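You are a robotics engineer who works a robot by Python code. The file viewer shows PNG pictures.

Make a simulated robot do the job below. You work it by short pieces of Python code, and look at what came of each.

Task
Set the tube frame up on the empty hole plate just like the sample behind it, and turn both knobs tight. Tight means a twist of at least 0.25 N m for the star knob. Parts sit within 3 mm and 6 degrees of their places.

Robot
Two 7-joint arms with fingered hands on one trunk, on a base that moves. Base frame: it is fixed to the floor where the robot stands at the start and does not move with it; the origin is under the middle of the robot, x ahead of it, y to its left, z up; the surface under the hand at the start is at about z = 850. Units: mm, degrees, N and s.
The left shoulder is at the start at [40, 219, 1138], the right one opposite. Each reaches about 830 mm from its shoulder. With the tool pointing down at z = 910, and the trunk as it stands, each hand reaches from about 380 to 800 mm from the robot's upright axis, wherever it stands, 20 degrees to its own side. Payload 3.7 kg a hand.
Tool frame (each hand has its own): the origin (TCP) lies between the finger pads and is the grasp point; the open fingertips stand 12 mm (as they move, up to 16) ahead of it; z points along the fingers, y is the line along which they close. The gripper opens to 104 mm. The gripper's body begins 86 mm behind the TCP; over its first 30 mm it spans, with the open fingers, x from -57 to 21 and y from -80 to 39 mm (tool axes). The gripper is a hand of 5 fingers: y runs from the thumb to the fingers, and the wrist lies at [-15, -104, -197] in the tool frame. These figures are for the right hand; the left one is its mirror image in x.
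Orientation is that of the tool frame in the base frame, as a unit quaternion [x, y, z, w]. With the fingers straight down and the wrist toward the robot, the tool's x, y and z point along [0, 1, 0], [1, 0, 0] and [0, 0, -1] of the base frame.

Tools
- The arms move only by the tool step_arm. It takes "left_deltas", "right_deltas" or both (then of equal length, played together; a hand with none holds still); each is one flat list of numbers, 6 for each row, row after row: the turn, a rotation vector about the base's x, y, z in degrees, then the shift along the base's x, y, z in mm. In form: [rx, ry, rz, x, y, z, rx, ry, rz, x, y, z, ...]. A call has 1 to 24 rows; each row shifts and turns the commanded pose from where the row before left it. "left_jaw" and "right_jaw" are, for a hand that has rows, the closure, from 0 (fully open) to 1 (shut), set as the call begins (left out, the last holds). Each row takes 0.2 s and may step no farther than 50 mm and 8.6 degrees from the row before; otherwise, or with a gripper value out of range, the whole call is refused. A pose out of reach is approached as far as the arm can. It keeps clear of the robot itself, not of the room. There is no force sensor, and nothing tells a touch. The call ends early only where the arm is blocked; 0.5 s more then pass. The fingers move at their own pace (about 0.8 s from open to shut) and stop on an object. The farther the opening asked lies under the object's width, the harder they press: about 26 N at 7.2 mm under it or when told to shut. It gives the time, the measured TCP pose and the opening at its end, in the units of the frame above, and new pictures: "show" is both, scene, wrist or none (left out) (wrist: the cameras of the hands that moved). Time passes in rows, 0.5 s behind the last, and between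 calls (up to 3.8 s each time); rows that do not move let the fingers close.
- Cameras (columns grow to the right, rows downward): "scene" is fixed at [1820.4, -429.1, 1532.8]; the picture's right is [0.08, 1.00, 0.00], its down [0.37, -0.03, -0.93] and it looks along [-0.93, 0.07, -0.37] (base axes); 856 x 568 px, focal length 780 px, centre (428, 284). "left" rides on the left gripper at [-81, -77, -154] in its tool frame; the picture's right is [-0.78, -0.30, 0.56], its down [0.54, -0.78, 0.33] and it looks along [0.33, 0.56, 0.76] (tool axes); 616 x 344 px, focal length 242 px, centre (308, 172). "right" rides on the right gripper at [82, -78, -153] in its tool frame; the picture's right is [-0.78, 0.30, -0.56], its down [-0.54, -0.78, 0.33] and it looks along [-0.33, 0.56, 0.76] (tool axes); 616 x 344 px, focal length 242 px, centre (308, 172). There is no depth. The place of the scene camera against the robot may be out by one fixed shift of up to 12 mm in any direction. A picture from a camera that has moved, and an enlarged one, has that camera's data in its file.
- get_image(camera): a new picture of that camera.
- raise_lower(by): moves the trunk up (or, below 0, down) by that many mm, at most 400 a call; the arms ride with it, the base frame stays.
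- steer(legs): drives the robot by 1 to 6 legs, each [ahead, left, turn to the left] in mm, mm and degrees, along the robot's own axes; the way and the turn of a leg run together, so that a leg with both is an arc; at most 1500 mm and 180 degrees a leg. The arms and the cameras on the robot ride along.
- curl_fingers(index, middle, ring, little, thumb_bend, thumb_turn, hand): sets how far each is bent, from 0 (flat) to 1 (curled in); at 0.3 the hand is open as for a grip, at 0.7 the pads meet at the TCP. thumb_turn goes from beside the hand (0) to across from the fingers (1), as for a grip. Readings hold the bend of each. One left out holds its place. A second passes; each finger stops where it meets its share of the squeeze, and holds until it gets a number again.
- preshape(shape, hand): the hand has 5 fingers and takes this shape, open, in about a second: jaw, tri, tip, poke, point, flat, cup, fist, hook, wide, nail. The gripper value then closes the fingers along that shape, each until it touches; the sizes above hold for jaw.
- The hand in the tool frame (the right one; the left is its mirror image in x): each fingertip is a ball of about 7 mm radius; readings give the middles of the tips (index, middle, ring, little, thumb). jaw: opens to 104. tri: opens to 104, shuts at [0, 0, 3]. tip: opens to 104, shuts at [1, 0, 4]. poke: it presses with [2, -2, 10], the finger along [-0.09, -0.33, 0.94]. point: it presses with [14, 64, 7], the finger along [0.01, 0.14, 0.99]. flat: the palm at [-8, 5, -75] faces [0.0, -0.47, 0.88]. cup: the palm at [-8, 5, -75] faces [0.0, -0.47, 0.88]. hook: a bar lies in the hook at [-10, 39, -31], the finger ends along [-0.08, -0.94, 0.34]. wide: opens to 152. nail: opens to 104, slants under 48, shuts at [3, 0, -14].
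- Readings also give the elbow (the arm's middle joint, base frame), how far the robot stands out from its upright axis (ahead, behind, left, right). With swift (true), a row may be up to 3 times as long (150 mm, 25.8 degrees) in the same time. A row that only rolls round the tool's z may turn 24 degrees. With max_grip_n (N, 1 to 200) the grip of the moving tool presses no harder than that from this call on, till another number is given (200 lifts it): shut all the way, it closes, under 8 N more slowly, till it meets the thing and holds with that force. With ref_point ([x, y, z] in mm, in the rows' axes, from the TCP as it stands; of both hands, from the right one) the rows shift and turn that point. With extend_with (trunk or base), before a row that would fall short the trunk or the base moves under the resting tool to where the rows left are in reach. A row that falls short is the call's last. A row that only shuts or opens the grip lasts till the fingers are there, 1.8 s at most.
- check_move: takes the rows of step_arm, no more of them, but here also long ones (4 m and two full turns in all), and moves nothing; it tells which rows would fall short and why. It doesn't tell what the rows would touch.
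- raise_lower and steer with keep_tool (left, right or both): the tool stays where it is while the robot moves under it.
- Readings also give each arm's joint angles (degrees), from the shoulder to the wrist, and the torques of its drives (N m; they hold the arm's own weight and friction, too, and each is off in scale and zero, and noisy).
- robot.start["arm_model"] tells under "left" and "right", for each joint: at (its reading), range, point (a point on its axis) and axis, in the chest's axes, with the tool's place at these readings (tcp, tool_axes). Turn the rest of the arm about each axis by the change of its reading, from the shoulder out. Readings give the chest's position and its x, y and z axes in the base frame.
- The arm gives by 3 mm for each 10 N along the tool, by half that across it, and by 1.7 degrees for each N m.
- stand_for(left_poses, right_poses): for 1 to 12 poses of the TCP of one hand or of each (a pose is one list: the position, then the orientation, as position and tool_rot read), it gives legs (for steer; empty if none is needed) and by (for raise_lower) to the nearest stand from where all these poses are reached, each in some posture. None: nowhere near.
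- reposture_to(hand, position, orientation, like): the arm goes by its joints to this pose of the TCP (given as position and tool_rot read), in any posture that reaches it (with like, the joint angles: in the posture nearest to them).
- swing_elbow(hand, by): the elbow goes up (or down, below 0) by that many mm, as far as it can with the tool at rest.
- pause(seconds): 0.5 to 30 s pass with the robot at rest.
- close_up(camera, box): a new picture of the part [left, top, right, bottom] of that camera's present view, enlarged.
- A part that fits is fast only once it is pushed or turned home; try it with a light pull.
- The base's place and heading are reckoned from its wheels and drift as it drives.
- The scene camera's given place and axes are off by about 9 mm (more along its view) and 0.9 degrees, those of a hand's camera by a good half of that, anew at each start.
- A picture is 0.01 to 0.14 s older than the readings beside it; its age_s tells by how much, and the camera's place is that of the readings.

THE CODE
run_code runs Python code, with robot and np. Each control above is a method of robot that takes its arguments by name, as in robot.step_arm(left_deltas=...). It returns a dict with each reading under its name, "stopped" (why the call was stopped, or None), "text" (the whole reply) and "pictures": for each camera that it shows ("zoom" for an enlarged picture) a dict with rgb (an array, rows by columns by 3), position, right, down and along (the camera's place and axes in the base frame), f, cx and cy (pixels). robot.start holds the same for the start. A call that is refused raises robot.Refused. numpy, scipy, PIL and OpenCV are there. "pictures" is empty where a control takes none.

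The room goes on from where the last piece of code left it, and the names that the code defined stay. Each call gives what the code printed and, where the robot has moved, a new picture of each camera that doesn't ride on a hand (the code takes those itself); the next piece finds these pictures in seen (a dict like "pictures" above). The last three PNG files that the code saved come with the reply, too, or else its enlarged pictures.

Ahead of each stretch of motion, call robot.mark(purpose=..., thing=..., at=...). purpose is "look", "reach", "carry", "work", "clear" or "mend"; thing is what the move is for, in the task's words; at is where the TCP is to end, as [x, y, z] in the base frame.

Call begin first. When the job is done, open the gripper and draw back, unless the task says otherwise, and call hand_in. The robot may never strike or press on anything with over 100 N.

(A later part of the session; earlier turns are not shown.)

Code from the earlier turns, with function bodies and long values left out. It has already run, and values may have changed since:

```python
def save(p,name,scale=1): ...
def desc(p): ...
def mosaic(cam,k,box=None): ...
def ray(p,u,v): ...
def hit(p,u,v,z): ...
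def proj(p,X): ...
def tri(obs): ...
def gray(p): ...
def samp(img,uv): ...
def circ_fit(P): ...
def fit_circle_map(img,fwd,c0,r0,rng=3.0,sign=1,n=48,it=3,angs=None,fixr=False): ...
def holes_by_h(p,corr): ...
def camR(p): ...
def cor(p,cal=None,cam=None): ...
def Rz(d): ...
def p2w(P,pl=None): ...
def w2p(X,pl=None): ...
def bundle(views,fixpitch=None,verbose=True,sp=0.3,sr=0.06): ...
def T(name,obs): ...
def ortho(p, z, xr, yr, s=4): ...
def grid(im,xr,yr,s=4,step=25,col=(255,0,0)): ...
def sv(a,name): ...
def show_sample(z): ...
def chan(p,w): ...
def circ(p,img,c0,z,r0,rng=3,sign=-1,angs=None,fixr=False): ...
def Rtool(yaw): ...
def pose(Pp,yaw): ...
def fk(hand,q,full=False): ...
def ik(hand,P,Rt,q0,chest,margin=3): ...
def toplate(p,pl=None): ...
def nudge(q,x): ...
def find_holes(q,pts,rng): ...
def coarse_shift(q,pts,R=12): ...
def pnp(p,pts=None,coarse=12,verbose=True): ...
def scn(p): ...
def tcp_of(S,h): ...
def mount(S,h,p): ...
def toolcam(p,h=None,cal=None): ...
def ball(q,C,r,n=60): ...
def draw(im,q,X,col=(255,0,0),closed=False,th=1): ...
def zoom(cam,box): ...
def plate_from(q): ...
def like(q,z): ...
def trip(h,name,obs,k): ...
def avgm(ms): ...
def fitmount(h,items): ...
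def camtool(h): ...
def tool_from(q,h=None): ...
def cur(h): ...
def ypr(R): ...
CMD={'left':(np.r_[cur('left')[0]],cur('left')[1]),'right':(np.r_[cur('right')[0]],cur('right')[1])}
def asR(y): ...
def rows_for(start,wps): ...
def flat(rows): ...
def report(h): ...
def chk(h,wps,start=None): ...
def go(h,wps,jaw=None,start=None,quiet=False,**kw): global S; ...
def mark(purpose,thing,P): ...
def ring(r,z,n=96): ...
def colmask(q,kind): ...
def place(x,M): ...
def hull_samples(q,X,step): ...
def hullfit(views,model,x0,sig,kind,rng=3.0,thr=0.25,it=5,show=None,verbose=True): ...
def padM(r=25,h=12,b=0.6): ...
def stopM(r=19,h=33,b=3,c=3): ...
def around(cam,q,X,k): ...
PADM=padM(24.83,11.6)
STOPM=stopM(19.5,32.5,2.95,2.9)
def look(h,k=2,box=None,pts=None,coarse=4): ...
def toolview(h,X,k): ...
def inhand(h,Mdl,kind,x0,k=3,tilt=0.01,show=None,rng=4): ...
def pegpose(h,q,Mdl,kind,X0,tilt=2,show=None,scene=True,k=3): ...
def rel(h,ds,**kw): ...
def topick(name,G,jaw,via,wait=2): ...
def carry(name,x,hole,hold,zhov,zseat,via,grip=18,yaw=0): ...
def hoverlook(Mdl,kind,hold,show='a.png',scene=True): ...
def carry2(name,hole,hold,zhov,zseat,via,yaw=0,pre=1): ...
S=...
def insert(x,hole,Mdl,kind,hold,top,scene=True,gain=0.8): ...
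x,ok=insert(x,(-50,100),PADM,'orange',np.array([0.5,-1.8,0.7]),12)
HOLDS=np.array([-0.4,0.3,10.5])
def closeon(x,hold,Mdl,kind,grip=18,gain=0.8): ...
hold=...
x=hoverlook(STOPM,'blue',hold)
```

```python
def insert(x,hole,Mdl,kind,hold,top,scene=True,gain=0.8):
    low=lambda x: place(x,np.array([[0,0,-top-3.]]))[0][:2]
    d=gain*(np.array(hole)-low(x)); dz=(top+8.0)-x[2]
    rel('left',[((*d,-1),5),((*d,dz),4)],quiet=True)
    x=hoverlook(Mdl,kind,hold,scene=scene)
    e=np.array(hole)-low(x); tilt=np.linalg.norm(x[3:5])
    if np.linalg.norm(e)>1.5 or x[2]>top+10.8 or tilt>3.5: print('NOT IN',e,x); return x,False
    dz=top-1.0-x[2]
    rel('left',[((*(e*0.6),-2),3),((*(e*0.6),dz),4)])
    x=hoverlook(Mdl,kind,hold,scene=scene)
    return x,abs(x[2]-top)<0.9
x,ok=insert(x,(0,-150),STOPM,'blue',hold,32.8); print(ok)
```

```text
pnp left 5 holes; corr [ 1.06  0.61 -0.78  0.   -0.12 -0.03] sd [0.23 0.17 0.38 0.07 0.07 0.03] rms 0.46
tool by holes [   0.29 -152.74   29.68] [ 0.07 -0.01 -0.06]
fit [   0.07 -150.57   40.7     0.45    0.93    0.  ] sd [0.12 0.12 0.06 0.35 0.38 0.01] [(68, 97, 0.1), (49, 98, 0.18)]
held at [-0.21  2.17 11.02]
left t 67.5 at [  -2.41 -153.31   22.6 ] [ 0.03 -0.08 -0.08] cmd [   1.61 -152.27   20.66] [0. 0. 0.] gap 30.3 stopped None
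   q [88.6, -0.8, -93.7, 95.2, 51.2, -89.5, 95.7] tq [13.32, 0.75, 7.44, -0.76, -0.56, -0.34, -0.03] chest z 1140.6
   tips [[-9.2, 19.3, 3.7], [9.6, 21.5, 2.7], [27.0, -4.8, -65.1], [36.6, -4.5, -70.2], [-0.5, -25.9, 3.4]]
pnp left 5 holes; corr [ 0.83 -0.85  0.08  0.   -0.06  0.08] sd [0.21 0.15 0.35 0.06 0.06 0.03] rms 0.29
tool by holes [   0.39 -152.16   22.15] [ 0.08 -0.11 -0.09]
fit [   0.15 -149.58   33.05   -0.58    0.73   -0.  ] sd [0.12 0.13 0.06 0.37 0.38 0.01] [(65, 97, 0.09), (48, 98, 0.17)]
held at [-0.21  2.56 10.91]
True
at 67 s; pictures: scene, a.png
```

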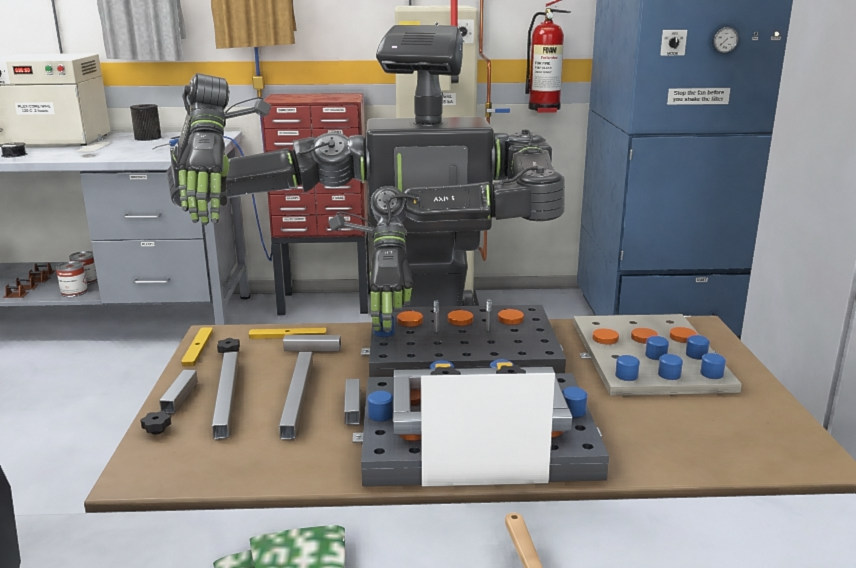

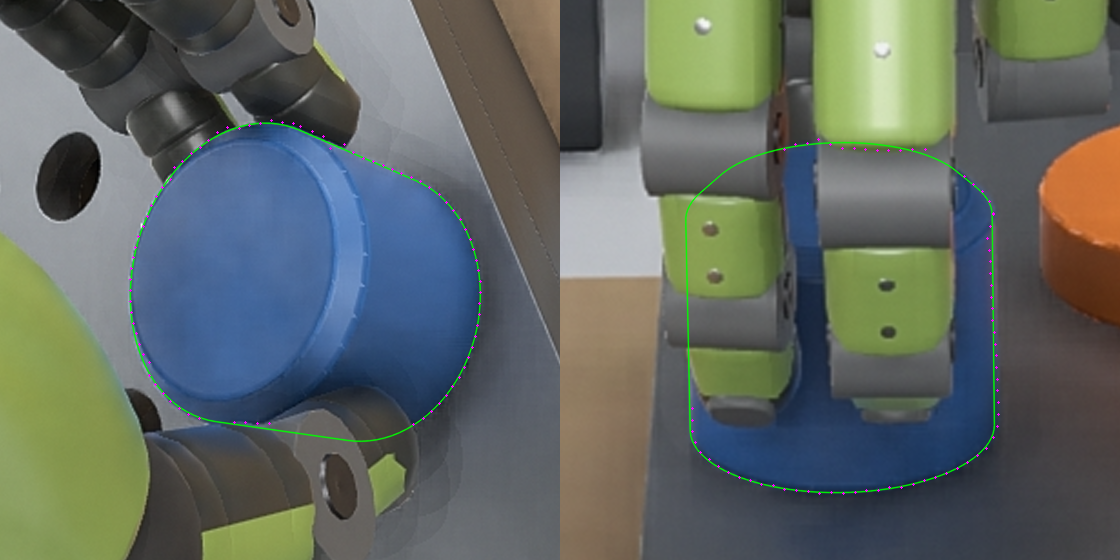

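```python
OFF=np.array([0.7,0.0,0.2]); OFFP=np.array([-1.0,0.5,0.6]); HOLDS=np.array([-0.5,0.3,10.5])
topick('blue stop 2',(73.4,354.7,-1.5),0.5,[((2,-145,78),0,40),((8,-105,98),0,45),((55,215,96),0,49)])
x=inhand('left',STOPM,'blue',HOLDS)
x=closeon(x,HOLDS,STOPM,'blue')
hold=carry2('blue stop 2',(-100,-50),x[:3],39,22.5,[((55,320,90),0,48),((-60,130,104),0,49),((-95,-10,100),0,49)])
x=hoverlook(STOPM,'blue',hold)
```

```text
left t 73.1 at [ 69.65 356.63  -1.3 ] [ 0.03 -0.16 -0.  ] cmd [ 72.7 354.7  -1.7] [0. 0. 0.] gap 52.1 stopped None
   q [80.8, 70.9, -87.1, 96.4, 68.4, -51.4, 30.9] tq [9.84, 1.36, 8.38, -0.35, -0.24, 0.3, 0.06] chest z 1136.9
   tips [[-9.0, 32.5, 3.9], [8.6, 32.0, 4.0], [24.8, -7.1, -56.0], [36.9, -7.9, -61.7], [-0.4, -33.7, 2.3]]
fit [ 1.19 -0.26  9.88 -0.   -0.   -0.  ] sd [0.11 0.13 0.23 0.01 0.01 0.01] [(77, 97, 0.1)]
gap 32.0
fit [ 0.41  0.58 10.49 -0.   -0.   -0.  ] sd [0.11 0.13 0.23 0.01 0.01 0.01] [(71, 97, 0.08)]
gap 29.6
fit [ 0.56  1.45  9.84  0.09 -0.1  -0.  ] sd [0.34 0.45 0.29 0.87 0.72 0.01] [(67, 97, 0.07)]
left t 79.8 at [-101.4   -51.45   38.9 ] [0.03 0.   0.  ] cmd [-99.56 -51.95  38.4 ] [0. 0. 0.] gap 29.4 stopped None
   q [95.9, 14.3, -95.7, 129.2, 57.5, -97.6, 112.4] tq [12.86, 1.1, 7.77, -0.99, -0.9, -0.59, 0.0] chest z 1133.3
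   tips [[-9.3, 20.9, 3.9], [9.6, 21.8, 3.5], [25.2, -4.6, -66.3], [36.5, -6.7, -70.8], [1.5, -25.5, 3.3]]
pnp left 10 holes; corr [ 0.83  0.07 -0.64 -0.   -0.03 -0.01] sd [0.11 0.17 0.23 0.04 0.04 0.02] rms 0.4
tool by holes [-100.    -51.14   38.72] [ 0.12 -0.07  0.02]
fit [-99.14 -49.46  48.51   0.69   0.84   0.  ] sd [0.14 0.11 0.07 0.32 0.43 0.01] [(64, 97, 0.07), (37, 97, 0.14)]
held at [0.86 1.67 9.79]
at 80 s; pictures: scene, b.png, a.png
```

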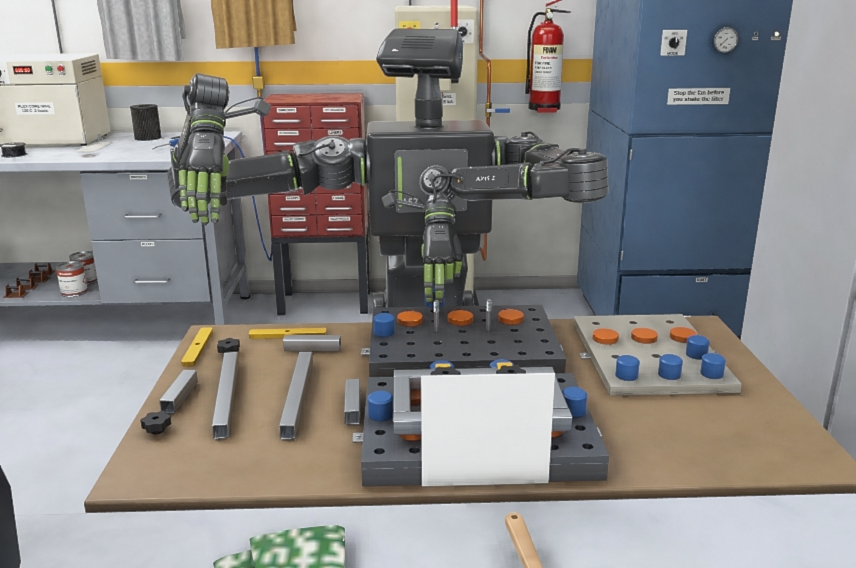

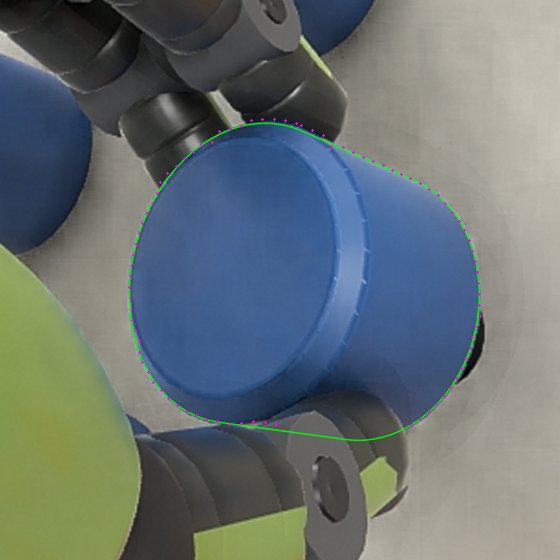

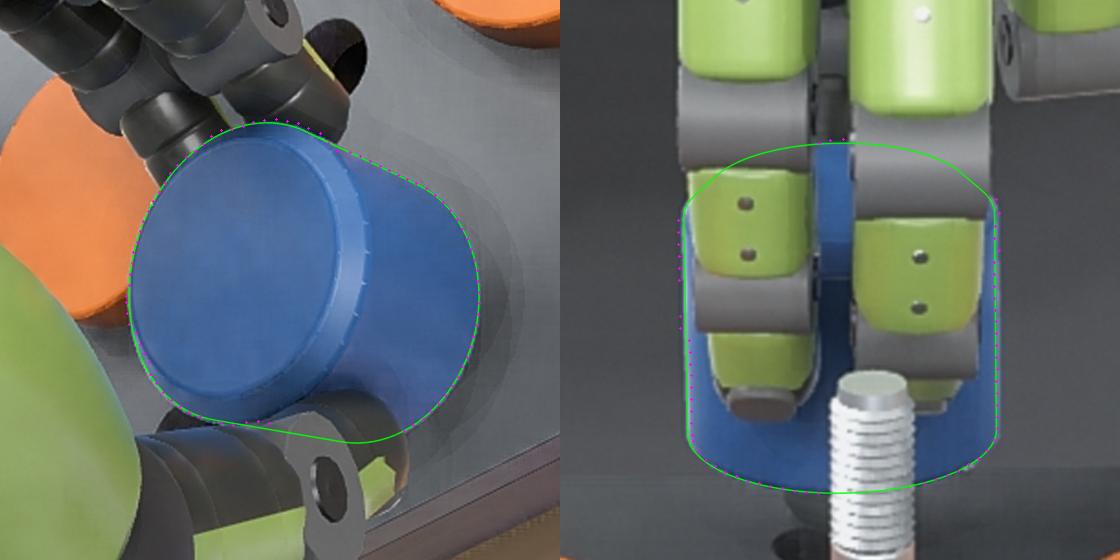

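```python
x,ok=insert(x,(-100,-50),STOPM,'blue',hold,32.9); print(ok)
assert ok
HOLDS=np.array([-0.3,0.0,10.5]); OFF=np.array([0.0,0.2,0.5])
topick('blue stop 3',(73.2,431,-1.5),0.5,[((-98,-42,76),0,40),((-88,20,96),0,45),((40,320,96),0,49)])
x=inhand('left',STOPM,'blue',HOLDS)
x=closeon(x,HOLDS,STOPM,'blue')
hold=carry2('blue stop 3',(-100,50),x[:3],39,22.5,[((55,395,86),0,48),((-55,200,96),0,49),((-94,85,94),0,49)])
x=hoverlook(STOPM,'blue',hold)
```

```text
pnp left 11 holes; corr [ 1.34  0.81 -0.19 -0.   -0.03  0.05] sd [0.09 0.15 0.2  0.04 0.04 0.02] rms 0.35
tool by holes [-100.7   -52.46   31.74] [ 0.08 -0.06 -0.01]
fit [-99.64 -50.34  41.63   0.59   1.01   0.  ] sd [0.15 0.11 0.08 0.34 0.48 0.01] [(66, 97, 0.12), (38, 97, 0.13)]
held at [1.06 2.1  9.89]
left t 81.7 at [-101.29  -51.55   22.9 ] [ 0.03 -0.08 -0.08] cmd [-99.66 -52.75  21.06] [0. 0. 0.] gap 28.7 stopped None
   q [94.1, 13.8, -97.8, 129.0, 54.6, -97.2, 113.4] tq [10.62, 0.96, 5.98, -1.68, -0.51, -0.33, 0.0] chest z 1133.3
   tips [[-9.3, 20.9, 3.9], [9.6, 21.8, 3.5], [25.2, -4.6, -66.3], [36.5, -6.7, -70.8], [1.6, -25.2, 3.3]]
pnp left 10 holes; corr [ 0.61 -0.    0.08 -0.11 -0.04  0.04] sd [0.09 0.14 0.2  0.04 0.04 0.02] rms 0.34
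tool by holes [-100.74  -52.25   23.2 ] [ 0.1  -0.15 -0.1 ]
fit [-100.15  -49.69   33.02   -0.42    0.23    0.  ] sd [0.13 0.11 0.07 0.32 0.41 0.01] [(60, 97, 0.12), (41, 97, 0.15)]
held at [0.61 2.54 9.83]
True
left t 87.3 at [ 70.84 429.99  -0.7 ] [ 0.03 -0.08  0.08] cmd [ 73.2 430.8  -2. ] [0. 0. 0.] gap 52.6 stopped None
   q [84.5, 73.7, -92.0, 85.1, 81.1, -46.2, 13.3] tq [9.87, 1.33, 7.93, -0.5, 0.02, 0.47, 0.12] chest z 1138.1
   tips [[-9.0, 32.7, 3.9], [8.7, 32.7, 4.2], [25.1, -7.3, -56.3], [35.8, -7.7, -61.3], [-0.5, -35.5, 2.5]]
fit [-0.14  0.46 10.39  0.   -0.   -0.  ] sd [0.12 0.12 0.22 0.01 0.01 0.01] [(78, 97, 0.09)]
gap 28.1
fit [-0.94 -0.65 10.02 -0.   -0.   -0.  ] sd [0.11 0.13 0.22 0.01 0.01 0.01] [(72, 97, 0.08)]
gap 28.1
fit [-0.49 -0.36  9.34 -0.53  0.01 -0.  ] sd [0.33 0.44 0.29 0.85 0.68 0.01] [(72, 97, 0.06)]
left t 95.0 at [-100.54   50.3    37.2 ] [-0.13  0.    0.  ] cmd [-98.51  49.86  38.4 ] [0. 0. 0.] gap 28.6 stopped None
   q [93.2, 36.8, -96.8, 141.2, 51.7, -93.3, 103.1] tq [11.42, 0.71, 7.12, -0.48, -0.98, -0.47, 0.06] chest z 1141.0
   tips [[-7.9, 21.2, 4.3], [8.9, 19.9, 4.0], [25.2, -3.6, -65.9], [36.0, -5.8, -69.8], [-0.4, -26.0, 2.9]]
pnp left 11 holes; corr [ 1.   -0.44 -0.45 -0.03 -0.03  0.03] sd [0.12 0.16 0.15 0.04 0.04 0.02] rms 0.38
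tool by holes [-99.11  50.13  36.96] [ 0.07 -0.08  0.06]
fit [-99.01  48.45  46.75  -0.15   1.14  -0.  ] sd [0.13 0.12 0.07 0.34 0.4  0.01] [(67, 97, 0.09), (33, 97, 0.15)]
held at [ 0.09 -1.69  9.79]
at 95 s; pictures: scene, b.png, a.png
```

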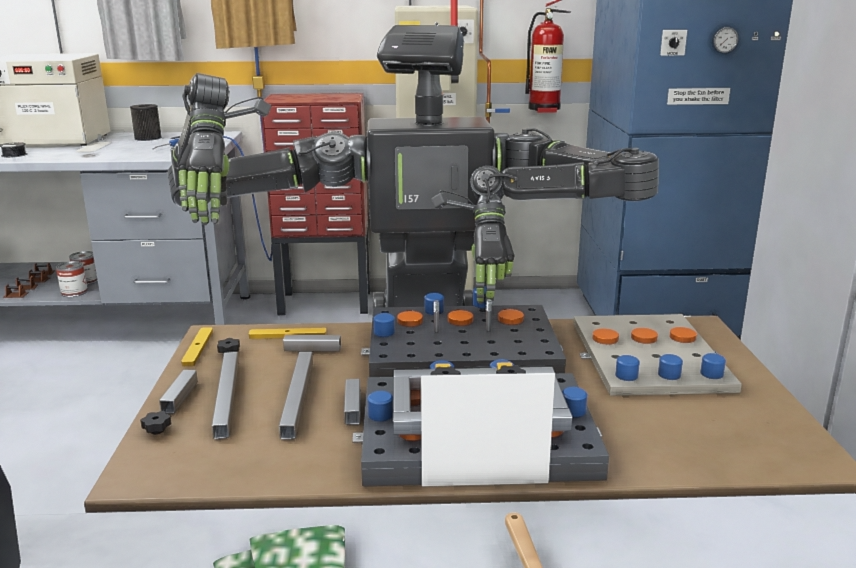

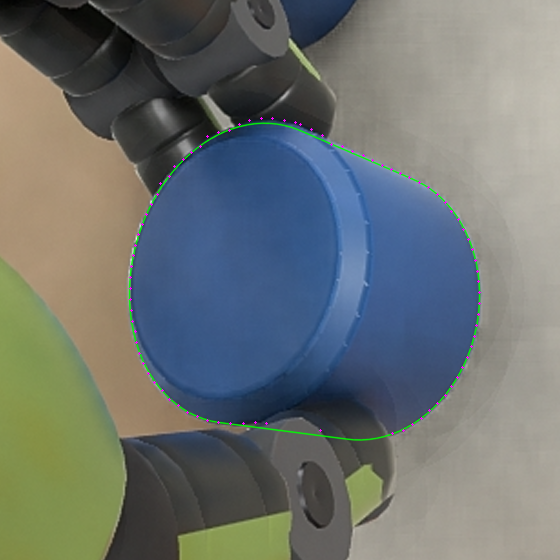

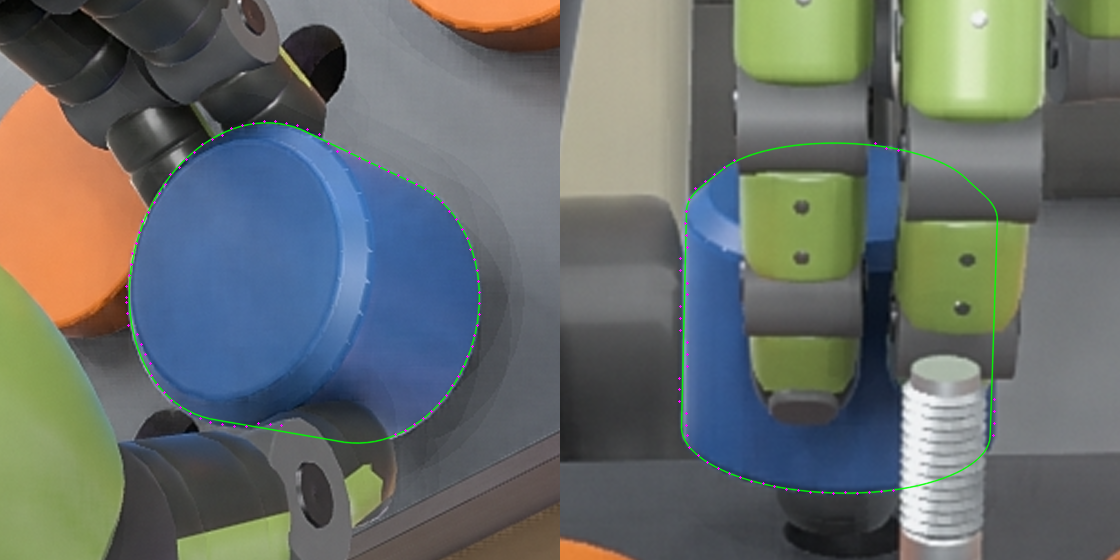

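```python
x,ok=insert(x,(-100,50),STOPM,'blue',np.array([0,-1.6,9.8]),32.9); print(ok)
assert ok
HOLD=np.array([-0.3,0.4,0.8]); OFF=np.array([0.0,0.2,0.9])
topick('orange pad 4',(-2.8,278.7,-12.4),0.42,[((-96,58,72),0,40),((-75,130,84),0,45)])
x=inhand('left',PADM,'orange',HOLD)
x=closeon(x,HOLD,PADM,'orange',gain=0.85)
hold=carry2('orange pad 4',(50,-100),x[:3],29,11.5,[((10,245,80),0,48),((45,110,97),0,48),((50,-70,95),0,46)])
x=hoverlook(PADM,'orange',hold)
```

```text
pnp left 11 holes; corr [ 1.13  0.    0.68 -0.05 -0.05  0.05] sd [0.1  0.16 0.14 0.04 0.03 0.02] rms 0.44
tool by holes [-99.21  51.71  33.17] [ 0.09 -0.1  -0.03]
fit [-99.52  50.15  43.06   0.79   0.59   0.  ] sd [0.13 0.15 0.07 0.38 0.39 0.01] [(65, 97, 0.09), (33, 97, 0.27)]
held at [-0.31 -1.58  9.89]
left t 97.0 at [-101.78   51.87   22.3 ] [ 0.03 -0.16 -0.  ] cmd [-98.8   50.79  21.38] [0. 0. 0.] gap 28.1 stopped None
   q [91.2, 37.0, -98.5, 141.1, 48.5, -92.8, 103.4] tq [10.18, -0.47, 6.0, -0.5, -0.66, -0.53, 0.07] chest z 1141.0
   tips [[-7.9, 21.2, 4.3], [8.9, 19.9, 4.0], [25.2, -3.6, -65.9], [36.0, -5.8, -69.8], [1.4, -25.5, 3.2]]
pnp left 10 holes; corr [ 0.87  0.26  0.18 -0.05  0.04 -0.01] sd [0.1  0.14 0.14 0.04 0.04 0.02] rms 0.4
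tool by holes [-99.21  51.56  23.23] [ 0.09 -0.11 -0.  ]
fit [-99.67  50.27  33.03  -0.38   0.2   -0.  ] sd [0.13 0.13 0.08 0.35 0.39 0.01] [(63, 97, 0.08), (40, 97, 0.15)]
held at [-0.47 -1.3   9.8 ]
True
left t 101.4 at [ -7.4 276.9 -11.4] [ 0.03 -0.16 -0.  ] cmd [ -2.8 278.5 -13.3] [0. 0. 0.] gap 62.1 stopped None
   q [83.6, 75.4, -95.4, 120.3, 52.7, -56.1, 55.2] tq [8.36, 0.73, 7.31, -0.67, -0.3, 0.1, 0.08] chest z 1140.3
   tips [[-7.7, 38.0, 3.4], [8.4, 36.8, 4.2], [25.3, -6.5, -55.8], [36.1, -8.7, -61.9], [0.3, -39.2, 2.7]]
fit [ 1.66  1.81  0.17 -0.   -0.    0.  ] sd [0.08 0.1  0.17 0.01 0.01 0.01] [(98, 104, 0.05)]
gap 40.9
fit [-0.63  1.37  0.78 -0.    0.    0.  ] sd [0.11 0.11 0.2  0.01 0.01 0.01] [(77, 104, 0.07)]
gap 38.7
fit [-0.96  1.83  0.28 -0.17  0.52  0.  ] sd [0.16 0.15 0.35 0.48 0.45 0.01] [(77, 104, 0.05)]
left t 108.1 at [  49.02 -100.16   29.  ] [0.03 0.   0.  ] cmd [  51.96 -102.33   28.4 ] [0. 0. 0.] gap 38.7 stopped None
   q [92.9, 7.4, -96.8, 93.9, 55.0, -81.2, 89.6] tq [15.89, 0.7, 8.77, -1.54, -0.77, -0.35, -0.01] chest z 1139.0
   tips [[-9.2, 23.3, 4.0], [8.8, 24.5, 4.4], [24.5, -4.5, -66.2], [37.0, -4.5, -72.1], [-0.4, -30.9, 3.0]]
pnp left 7 holes; corr [ 0.12  0.37  0.02 -0.01 -0.09  0.11] sd [0.15 0.11 0.2  0.04 0.05 0.02] rms 0.36
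tool by holes [  49.49 -101.08   29.26] [ 0.09 -0.06 -0.1 ]
fit [ 47.89 -99.51  29.93  -0.83  -0.62   0.  ] sd [0.06 0.05 0.07 0.22 0.27 0.01] [(73, 104, 0.06), (39, 91, 0.2)]
held at [-1.59  1.57  0.67]
at 108 s; pictures: scene, b.png, a.png
```

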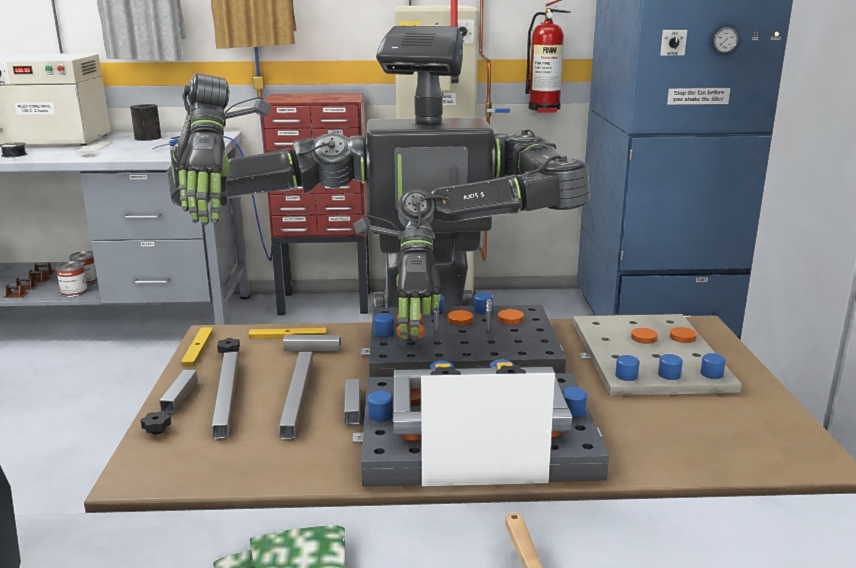

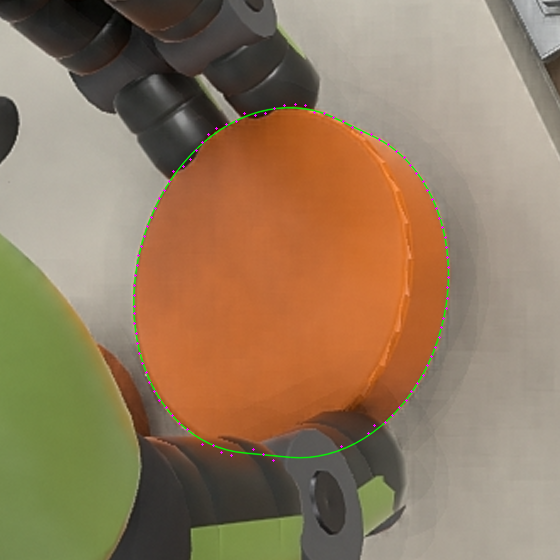

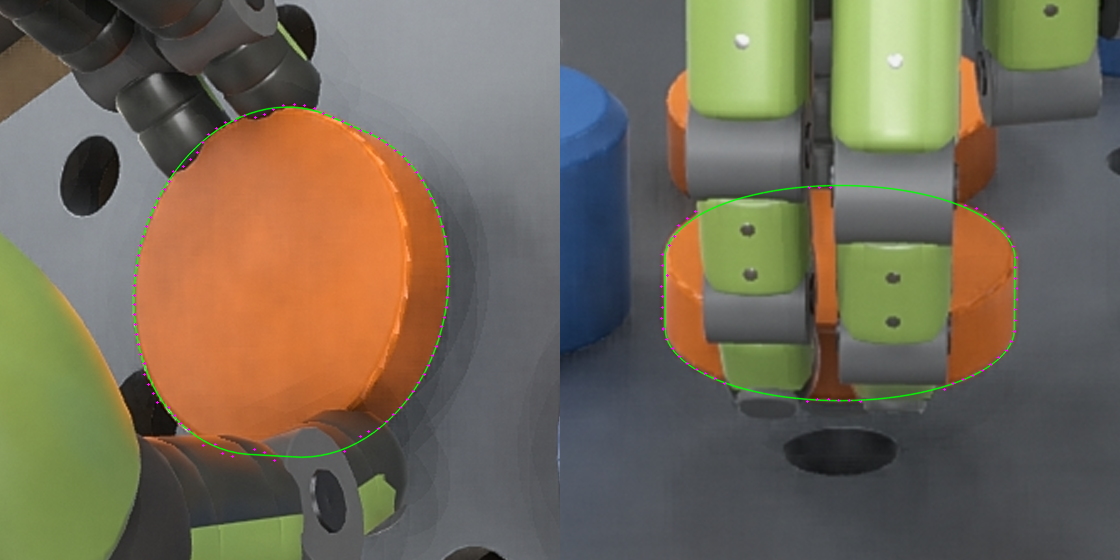

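```python
x,ok=insert(x,(50,-100),PADM,'orange',np.array([-1.4,1.6,0.7]),12.1); print(ok)
assert ok
OFF=np.array([-0.6,0.0,1.1]); OFFP=np.array([-1.5,0.7,0.7])
topick('orange pad 5',(-2.8,354.7,-12.4),0.42,[((50,-96,75),0,46),((50,-60,94),0,45),((15,230,90),0,49)])
x=inhand('left',PADM,'orange',HOLD)
x=closeon(x,HOLD,PADM,'orange',gain=0.85)
hold=carry2('orange pad 5',(50,0),x[:3],29,11.5,[((8,315,78),0,48),((44,130,96),0,49),((50,28,94),0,46)])
x=hoverlook(PADM,'orange',hold)
```

```text
pnp left 8 holes; corr [ 0.04  0.26 -0.07 -0.08 -0.03  0.03] sd [0.12 0.12 0.18 0.04 0.04 0.02] rms 0.63
tool by holes [  51.71 -101.87   18.82] [ 0.06 -0.03 -0.03]
fit [  50.39 -100.07   19.97   -0.71    0.57    0.  ] sd [0.06 0.05 0.07 0.21 0.24 0.01] [(80, 104, 0.08), (35, 91, 0.14)]
held at [-1.32  1.8   1.15]
left t 110.2 at [  49.94 -100.84   11.1 ] [0.03 0.   0.  ] cmd [  53.37 -102.39    9.7 ] [0. 0. 0.] gap 38.4 stopped None
   q [90.9, 7.0, -97.9, 92.9, 53.0, -80.0, 90.0] tq [15.07, 0.23, 7.8, -1.37, -0.87, -0.26, 0.16] chest z 1139.0
   tips [[-9.6, 24.1, 4.1], [8.3, 24.9, 4.0], [24.5, -4.5, -66.2], [37.0, -4.5, -72.1], [-0.2, -32.3, 2.2]]
pnp left 8 holes; corr [ 0.44 -1.25 -0.95  0.01 -0.06  0.06] sd [0.1  0.11 0.17 0.04 0.04 0.02] rms 0.44
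tool by holes [  51.82 -101.73   11.16] [ 0.09 -0.05 -0.07]
fit [ 50.31 -99.87  12.48  -0.33   0.36   0.  ] sd [0.06 0.06 0.07 0.22 0.25 0.01] [(79, 104, 0.07), (39, 91, 0.2)]
held at [-1.5   1.86  1.32]
True
left t 115.2 at [ -5.93 355.07 -11.4 ] [ 0.03 -0.16 -0.  ] cmd [ -2.2 354.7 -13.5] [0. 0. 0.] gap 60.7 stopped None
   q [83.8, 83.0, -95.4, 112.1, 62.8, -48.0, 38.1] tq [7.08, 1.31, 8.03, -0.35, -0.2, 0.24, 0.04] chest z 1142.2
   tips [[-9.2, 38.5, 3.7], [8.7, 38.5, 3.8], [25.0, -5.9, -55.0], [36.2, -8.3, -61.7], [0.3, -38.3, 3.3]]
fit [ 0.48  0.01 -0.68 -0.   -0.    0.  ] sd [0.08 0.1  0.17 0.01 0.01 0.01] [(98, 104, 0.05)]
gap 42.0
fit [-0.18  0.34  0.95  0.   -0.    0.  ] sd [0.09 0.11 0.19 0.01 0.01 0.01] [(84, 104, 0.06)]
gap 40.9
fit [-0.18  1.03  0.43 -0.07 -0.01  0.  ] sd [0.14 0.15 0.33 0.45 0.44 0.01] [(83, 104, 0.07)]
left t 121.6 at [49.25 -1.12 28.2 ] [0.03 0.   0.  ] cmd [51.68 -1.73 28.3 ] [0. 0. 0.] gap 40.8 stopped None
   q [88.5, 25.0, -92.7, 106.0, 51.0, -81.1, 83.1] tq [15.26, 0.95, 8.63, -0.44, -0.87, -0.21, 0.08] chest z 1143.3
   tips [[-9.7, 26.2, 4.3], [8.5, 26.0, 4.2], [25.2, -4.1, -65.1], [37.3, -4.9, -70.8], [0.5, -31.5, 2.6]]
pnp left 12 holes; corr [ 0.59 -1.28 -0.64 -0.01 -0.06  0.07] sd [0.1  0.1  0.1  0.03 0.03 0.01] rms 0.52
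tool by holes [51.45 -1.9  28.73] [ 0.09 -0.08 -0.06]
fit [51.11 -1.06 29.32  0.14 -0.34  0.  ] sd [0.05 0.05 0.08 0.22 0.26 0.01] [(81, 104, 0.06), (31, 91, 0.12)]
held at [-0.33  0.84  0.6 ]
at 122 s; pictures: scene, b.png, a.png
```

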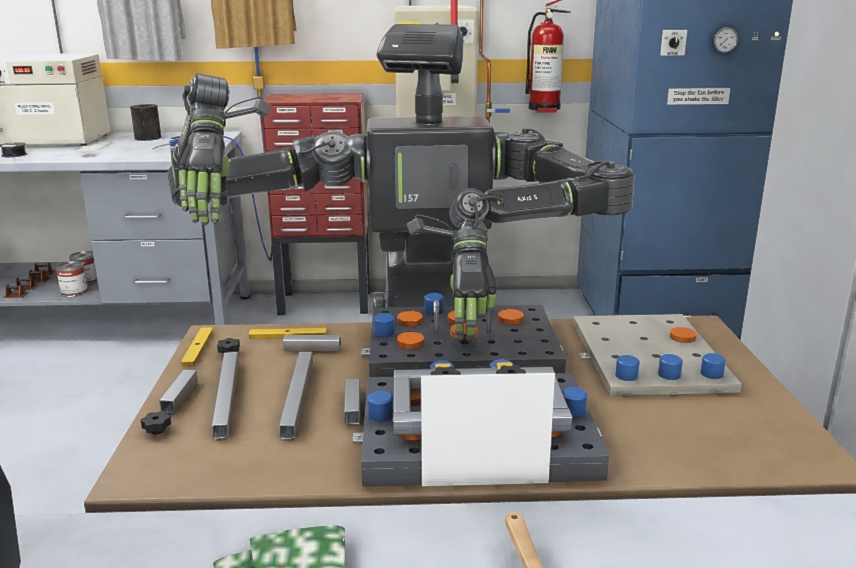

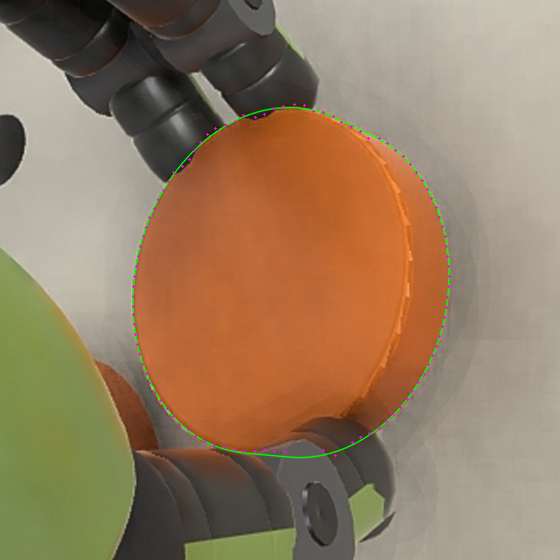

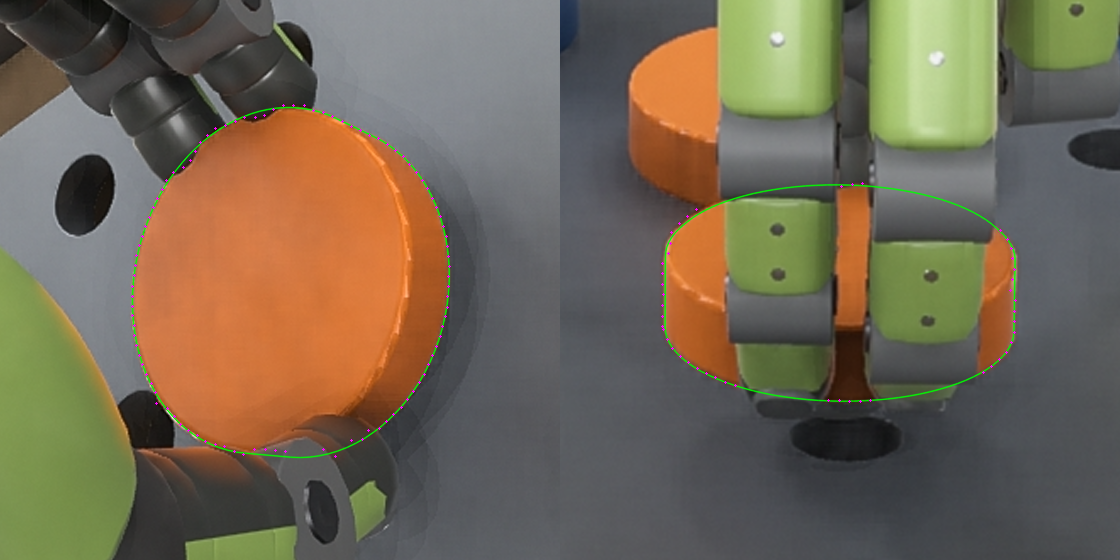

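```python
x,ok=insert(x,(50,0),PADM,'orange',hold,12.1); print(ok)
assert ok
OFF=np.array([-0.6,0.0,2.0]); OFFP=np.array([-1.1,0.4,0.7])
topick('orange pad 6',(-2.8,430.7,-12.4),0.42,[((50,3,75),0,46),((48,40,94),0,45),((10,300,88),0,49)])
x=inhand('left',PADM,'orange',HOLD)
x=closeon(x,HOLD,PADM,'orange',gain=0.85)
hold=carry2('orange pad 6',(50,100),x[:3],29,11.5,[((6,390,74),0,48),((42,205,86),0,49),((49,128,84),0,46)])
x=hoverlook(PADM,'orange',hold)
```

```text
pnp left 12 holes; corr [ 0.58 -0.04 -0.71 -0.04  0.01  0.07] sd [0.09 0.09 0.09 0.02 0.03 0.01] rms 0.48
tool by holes [49.79 -1.74 20.05] [ 0.14 -0.04 -0.09]
fit [49.35 -0.93 21.34  0.93 -0.22  0.  ] sd [0.06 0.05 0.06 0.23 0.24 0.01] [(80, 104, 0.08), (35, 91, 0.17)]
held at [-0.43  0.81  1.29]
left t 123.7 at [48.03 -0.55 10.3 ] [ 0.03 -0.08 -0.08] cmd [51.07 -0.5   8.84] [0. 0. 0.] gap 40.7 stopped None
   q [88.2, 25.0, -94.7, 106.2, 49.7, -79.8, 84.6] tq [12.59, -1.13, 7.32, -0.13, -0.11, 0.2, 0.07] chest z 1138.4
   tips [[-9.7, 26.2, 4.3], [8.8, 26.8, 3.6], [25.2, -4.1, -65.1], [37.3, -4.9, -70.8], [0.5, -31.5, 2.6]]
pnp left 11 holes; corr [ 1.46  0.59 -0.11 -0.01  0.01 -0.03] sd [0.09 0.08 0.09 0.02 0.03 0.01] rms 0.65
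tool by holes [49.95 -1.29 11.11] [ 0.15 -0.08 -0.16]
fit [49.81 -0.24 12.27 -0.07 -0.13  0.  ] sd [0.06 0.05 0.06 0.21 0.22 0.01] [(80, 104, 0.09), (47, 91, 0.11)]
held at [-0.13  1.05  1.16]
True
left t 128.2 at [ -6.94 432.07 -12.4 ] [-0.13 -0.08 -0.08] cmd [ -2.2 430.7 -14.4] [0. 0. 0.] gap 60.6 stopped None
   q [79.0, 87.0, -90.4, 101.0, 76.5, -43.0, 17.8] tq [5.52, 2.13, 6.7, -1.06, -0.03, 0.24, 0.09] chest z 1139.9
   tips [[-9.1, 37.7, 4.4], [8.0, 37.8, 2.5], [24.7, -7.4, -55.9], [37.1, -7.5, -61.4], [1.1, -39.4, 3.6]]
fit [ 1.61 -1.07  1.3  -0.   -0.    0.  ] sd [0.09 0.1  0.17 0.01 0.01 0.01] [(98, 104, 0.06)]
gap 40.9
fit [-0.77  0.56  1.11  0.   -0.    0.  ] sd [0.1  0.11 0.19 0.01 0.01 0.01] [(83, 104, 0.06)]
gap 40.5
fit [-0.58  0.86  0.42  0.12 -0.14  0.  ] sd [0.15 0.15 0.33 0.47 0.46 0.01] [(79, 104, 0.08)]
left t 135.0 at [ 51.29 100.87  29.6 ] [0.03 0.   0.  ] cmd [51.68 98.74 28.3 ] [0. 0. 0.] gap 40.6 stopped None
   q [87.9, 42.5, -92.1, 112.6, 51.8, -74.9, 74.0] tq [14.59, 0.74, 9.09, -0.35, -0.64, 0.05, 0.01] chest z 1143.9
   tips [[-8.5, 25.3, 3.9], [7.5, 26.4, 3.1], [24.3, -4.3, -65.0], [36.5, -5.0, -69.6], [-0.3, -32.0, 3.2]]
pnp left 11 holes; corr [ 1.69  0.04 -0.8  -0.07 -0.02  0.01] sd [0.13 0.11 0.08 0.03 0.04 0.01] rms 0.47
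tool by holes [52.34 99.51 29.34] [ 0.08 -0.06 -0.01]
fit [ 51.55 100.1   30.19  -0.1   -0.67   0.  ] sd [0.05 0.06 0.1  0.23 0.33 0.01] [(80, 104, 0.07), (32, 91, 0.11)]
held at [-0.79  0.59  0.85]
at 135 s; pictures: scene, b.png, a.png
```

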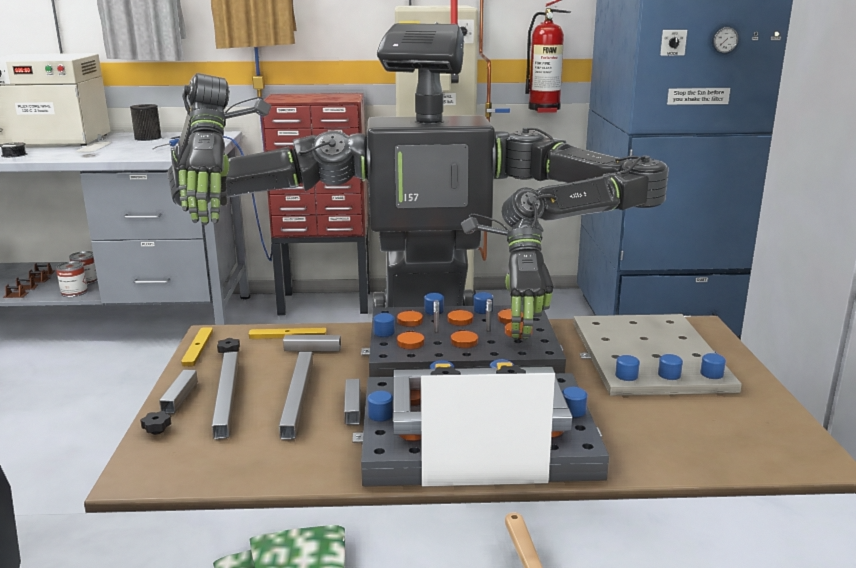

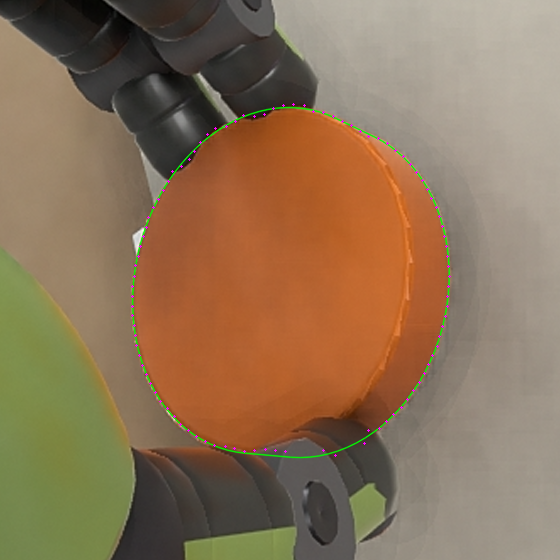

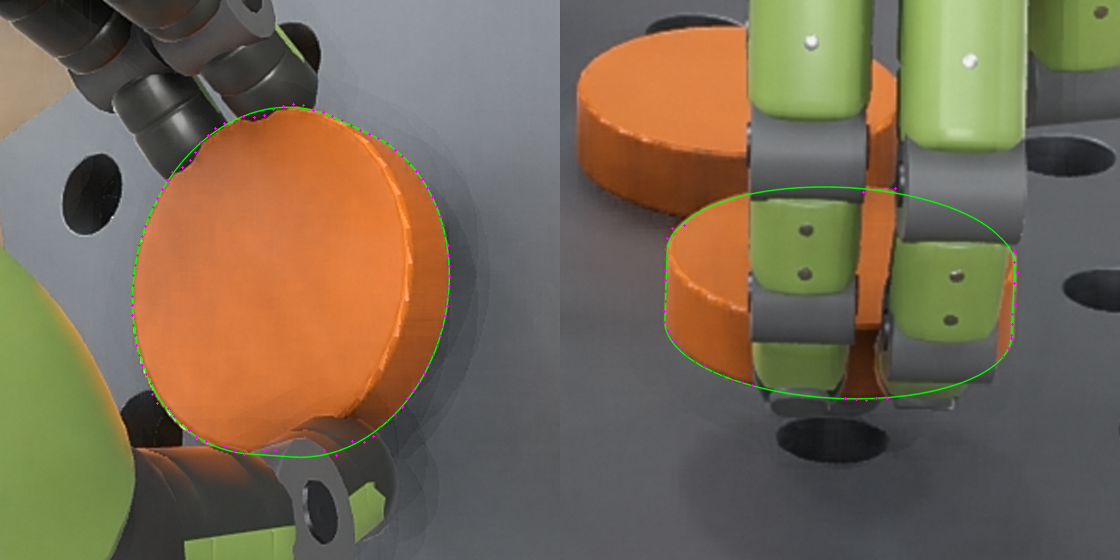

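```python
x,ok=insert(x,(50,100),PADM,'orange',hold,12.1); print(ok)
assert ok
OFF=np.array([0.3,0.0,0.2]); OFFP=np.array([-0.8,0.4,0.6])
topick('blue stop 4',(149.4,279,-1.5),0.44,[((54,106,68),0,40),((85,165,82),0,45)])
x=inhand('left',STOPM,'blue',HOLDS)
x=closeon(x,HOLDS,STOPM,'blue')
hold=carry2('blue stop 4',(100,-50),x[:3],39,22.5,[((140,245,84),0,48),((108,105,96),0,49),((101,-22,94),0,45)])
x=hoverlook(STOPM,'blue',hold)
```

```text
pnp left 12 holes; corr [ 1.31 -0.57 -0.14 -0.02 -0.05  0.17] sd [0.09 0.1  0.07 0.03 0.03 0.01] rms 0.48
tool by holes [50.39 99.31 19.47] [ 0.07 -0.06 -0.06]
fit [49.78 99.83 20.42 -0.18  0.04  0.  ] sd [0.06 0.05 0.06 0.22 0.21 0.01] [(81, 104, 0.09), (38, 91, 0.19)]
held at [-0.62  0.52  0.96]
left t 137.2 at [48.43 99.49 11.  ] [-0.13  0.   -0.16] cmd [50.44 98.81  8.89] [0. 0. 0.] gap 40.1 stopped None
   q [85.6, 42.5, -92.9, 112.6, 48.9, -73.8, 75.1] tq [12.68, 0.86, 7.47, -0.85, -0.53, 0.0, 0.02] chest z 1143.9
   tips [[-9.3, 25.9, 4.1], [9.1, 26.2, 4.3], [24.3, -4.3, -65.0], [36.5, -5.0, -69.6], [-1.9, -31.2, 3.6]]
pnp left 11 holes; corr [ 1.25  0.17  0.98 -0.07 -0.13  0.08] sd [0.08 0.12 0.07 0.03 0.03 0.01] rms 0.54
tool by holes [50.49 99.74 11.29] [ 0.05 -0.06 -0.15]
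fit [ 49.84 100.19  12.31   0.05  -0.03   0.  ] sd [0.06 0.06 0.06 0.21 0.19 0.01] [(76, 104, 0.08), (35, 91, 0.13)]
held at [-0.65  0.45  1.02]
True
left t 141.2 at [147.06 280.32  -1.5 ] [ 0.03 -0.08 -0.08] cmd [149.1 279.   -1.7] [0. 0. 0.] gap 57.4 stopped None
   q [82.0, 52.6, -88.3, 83.2, 64.5, -53.2, 36.9] tq [13.84, 0.78, 8.06, -0.01, -0.21, 0.25, 0.07] chest z 1146.7
   tips [[-9.4, 36.4, 3.4], [8.8, 35.6, 3.5], [25.7, -7.0, -55.4], [36.4, -7.9, -61.8], [0.5, -36.5, 2.5]]
fit [ 0.44 -1.15  9.55 -0.   -0.    0.  ] sd [0.11 0.12 0.2  0.01 0.01 0.01] [(83, 97, 0.07)]
gap 35.0
fit [-0.33  0.58 10.48 -0.   -0.   -0.  ] sd [0.11 0.13 0.22 0.01 0.01 0.01] [(74, 97, 0.09)]
gap 30.2
fit [ 0.45  1.34 10.07 -0.65 -0.43 -0.  ] sd [0.32 0.41 0.26 0.82 0.69 0.01] [(69, 97, 0.05)]
left t 147.3 at [ 97.57 -51.48  39.8 ] [ 0.03  0.08 -0.08] cmd [100.35 -51.74  38.4 ] [0. 0. 0.] gap 30.4 stopped None
   q [87.3, 14.0, -90.0, 89.2, 51.4, -79.3, 77.1] tq [17.17, 0.35, 9.36, -0.71, -0.85, 0.01, 0.06] chest z 1148.8
   tips [[-9.3, 20.3, 4.0], [9.2, 22.4, 3.5], [25.2, -3.4, -66.1], [37.5, -5.7, -70.0], [0.5, -25.4, 2.6]]
pnp left 10 holes; corr [ 0.55 -1.17  0.34  0.01 -0.06  0.06] sd [0.14 0.11 0.15 0.03 0.04 0.01] rms 0.72
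tool by holes [ 98.53 -51.81  39.79] [ 0.06 -0.07 -0.05]
fit [ 99.92 -50.18  49.95  -1.5    1.63  -0.  ] sd [0.12 0.14 0.05 0.38 0.36 0.01] [(72, 97, 0.12), (46, 98, 0.1)]
held at [ 1.39  1.62 10.16]
at 147 s; pictures: scene, b.png, a.png
```

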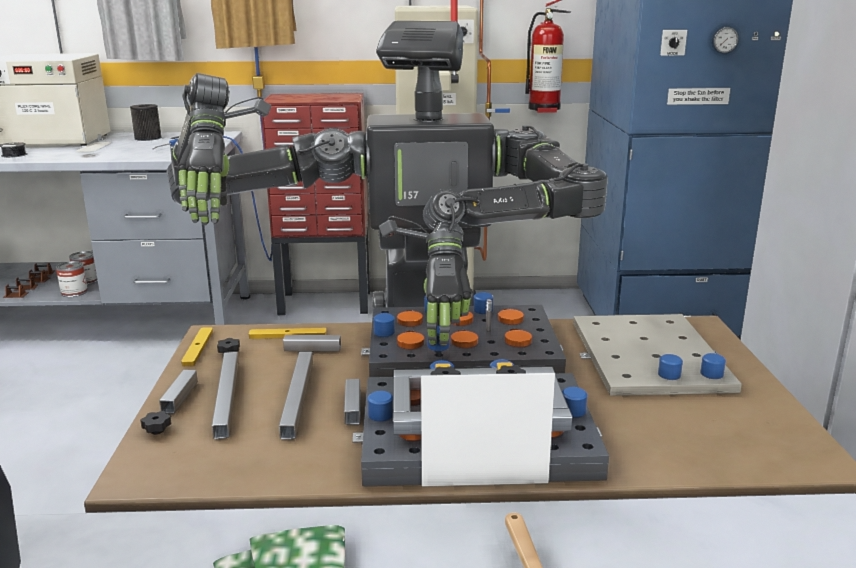

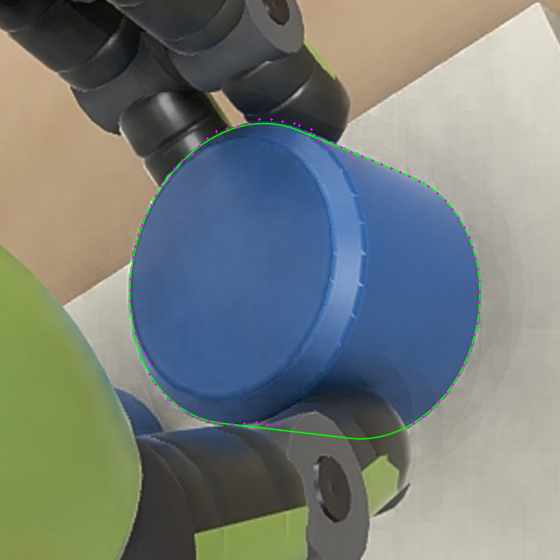

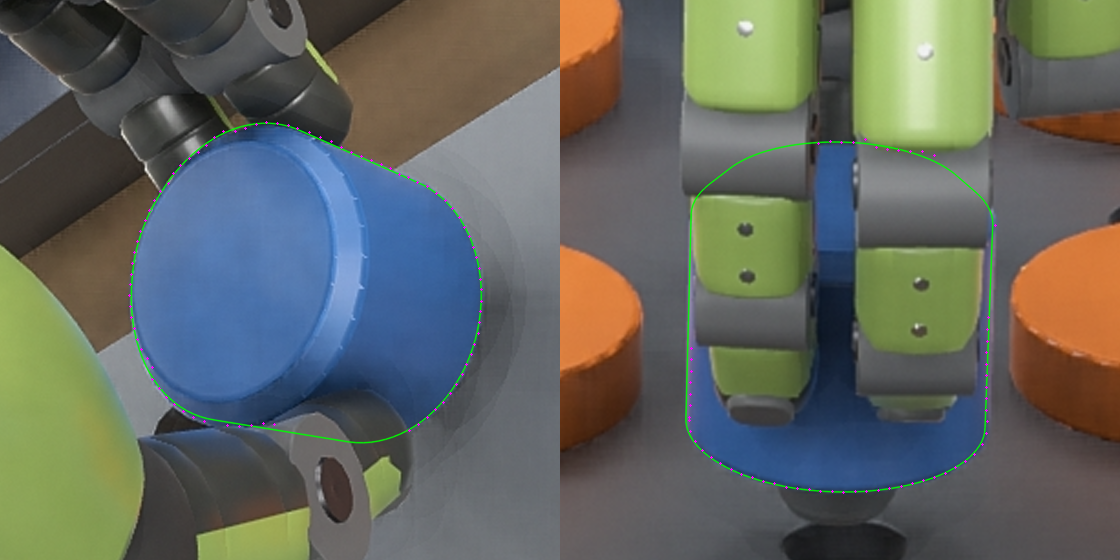

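```python
x,ok=insert(x,(100,-50),STOPM,'blue',np.array([1,1.5,10.1]),32.9); print(ok)
assert ok
OFF=np.array([0.0,0.2,0.6])
topick('blue stop 5',(149.4,355,-1.5),0.5,[((101,-44,72),0,40),((104,0,90),0,45),((136,250,86),0,49)])
x=inhand('left',STOPM,'blue',HOLDS)
x=closeon(x,HOLDS,STOPM,'blue')
hold=carry2('blue stop 5',(100,50),x[:3],39,22.5,[((142,320,82),0,48),((110,180,92),0,49),((101,80,92),0,45)])
x=hoverlook(STOPM,'blue',hold)
```

```text
pnp left 9 holes; corr [-0.11  0.21 -0.54  0.03 -0.02  0.  ] sd [0.13 0.1  0.15 0.03 0.05 0.01] rms 0.45
tool by holes [ 99.37 -50.75  29.98] [ 0.1  -0.08 -0.02]
fit [100.39 -50.57  40.64   0.87   1.21   0.  ] sd [0.13 0.12 0.06 0.33 0.44 0.01] [(61, 97, 0.16), (56, 98, 0.12)]
held at [ 1.02  0.17 10.66]
left t 149.3 at [ 98.36 -50.86  23.4 ] [0.03 0.08 0.08] cmd [101.46 -50.83  20.6 ] [0. 0. 0.] gap 30.2 stopped None
   q [87.3, 13.6, -92.2, 88.2, 51.4, -77.3, 77.9] tq [15.93, -0.76, 8.0, -1.23, -0.92, 0.54, 0.08] chest z 1144.4
   tips [[-9.3, 20.3, 4.0], [9.0, 22.0, 3.0], [25.2, -3.4, -66.1], [37.5, -5.7, -70.0], [-0.9, -25.0, 2.3]]
pnp left 9 holes; corr [ 0.56 -0.6   0.32  0.01 -0.06 -0.01] sd [0.12 0.09 0.14 0.03 0.04 0.01] rms 0.62
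tool by holes [100.08 -51.53  22.67] [ 0.12 -0.05 -0.01]
fit [100.31 -50.12  32.99  -0.24  -0.05  -0.  ] sd [0.14 0.14 0.07 0.36 0.44 0.01] [(58, 97, 0.11), (48, 98, 0.12)]
held at [ 0.23  1.41 10.32]
True
left t 154.2 at [147.34 354.15  -3.  ] [ 0.03 -0.08 -0.08] cmd [149.4 354.8  -2.1] [0. 0. 0.] gap 52.6 stopped None
   q [79.7, 57.0, -85.7, 75.6, 72.4, -49.3, 22.3] tq [13.52, 1.65, 8.04, -0.88, -0.05, 0.51, 0.02] chest z 1150.5
   tips [[-9.7, 32.8, 3.8], [7.5, 33.0, 2.6], [25.2, -6.6, -56.1], [36.3, -8.0, -62.0], [0.4, -34.1, 2.5]]
fit [ 0.22  2.42 11.21 -0.   -0.   -0.  ] sd [0.11 0.12 0.21 0.01 0.01 0.01] [(78, 97, 0.08)]
gap 32.2
fit [ 0.61 -0.9  11.4  -0.   -0.    0.  ] sd [0.11 0.13 0.22 0.01 0.01 0.01] [(70, 97, 0.08)]
gap 29.9
fit [ 0.77 -1.26 10.67  0.72  0.11  0.  ] sd [0.33 0.41 0.27 0.79 0.69 0.01] [(71, 97, 0.06)]
left t 160.6 at [97.43 50.15 37.3 ] [ 0.03  0.08 -0.08] cmd [100.03  50.86  38.4 ] [0. 0. 0.] gap 29.7 stopped None
   q [86.2, 30.6, -89.2, 98.9, 51.8, -75.5, 71.3] tq [16.49, 0.85, 9.23, -0.46, -0.78, 0.08, 0.0] chest z 1152.0
   tips [[-9.3, 22.2, 3.5], [8.7, 22.1, 3.7], [25.4, -4.1, -65.1], [36.6, -4.8, -71.6], [0.8, -25.6, 2.5]]
pnp left 9 holes; corr [ 0.94 -0.59 -0.09  0.02 -0.08 -0.1 ] sd [0.12 0.11 0.07 0.02 0.04 0.01] rms 0.63
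tool by holes [98.5  48.77 38.24] [ 0.09 -0.06 -0.09]
fit [99.7  47.07 48.98  0.42  1.26  0.  ] sd [0.13 0.12 0.06 0.32 0.4  0.01] [(70, 97, 0.11), (38, 98, 0.1)]
held at [ 1.21 -1.71 10.74]
at 161 s; pictures: scene, b.png, a.png
```

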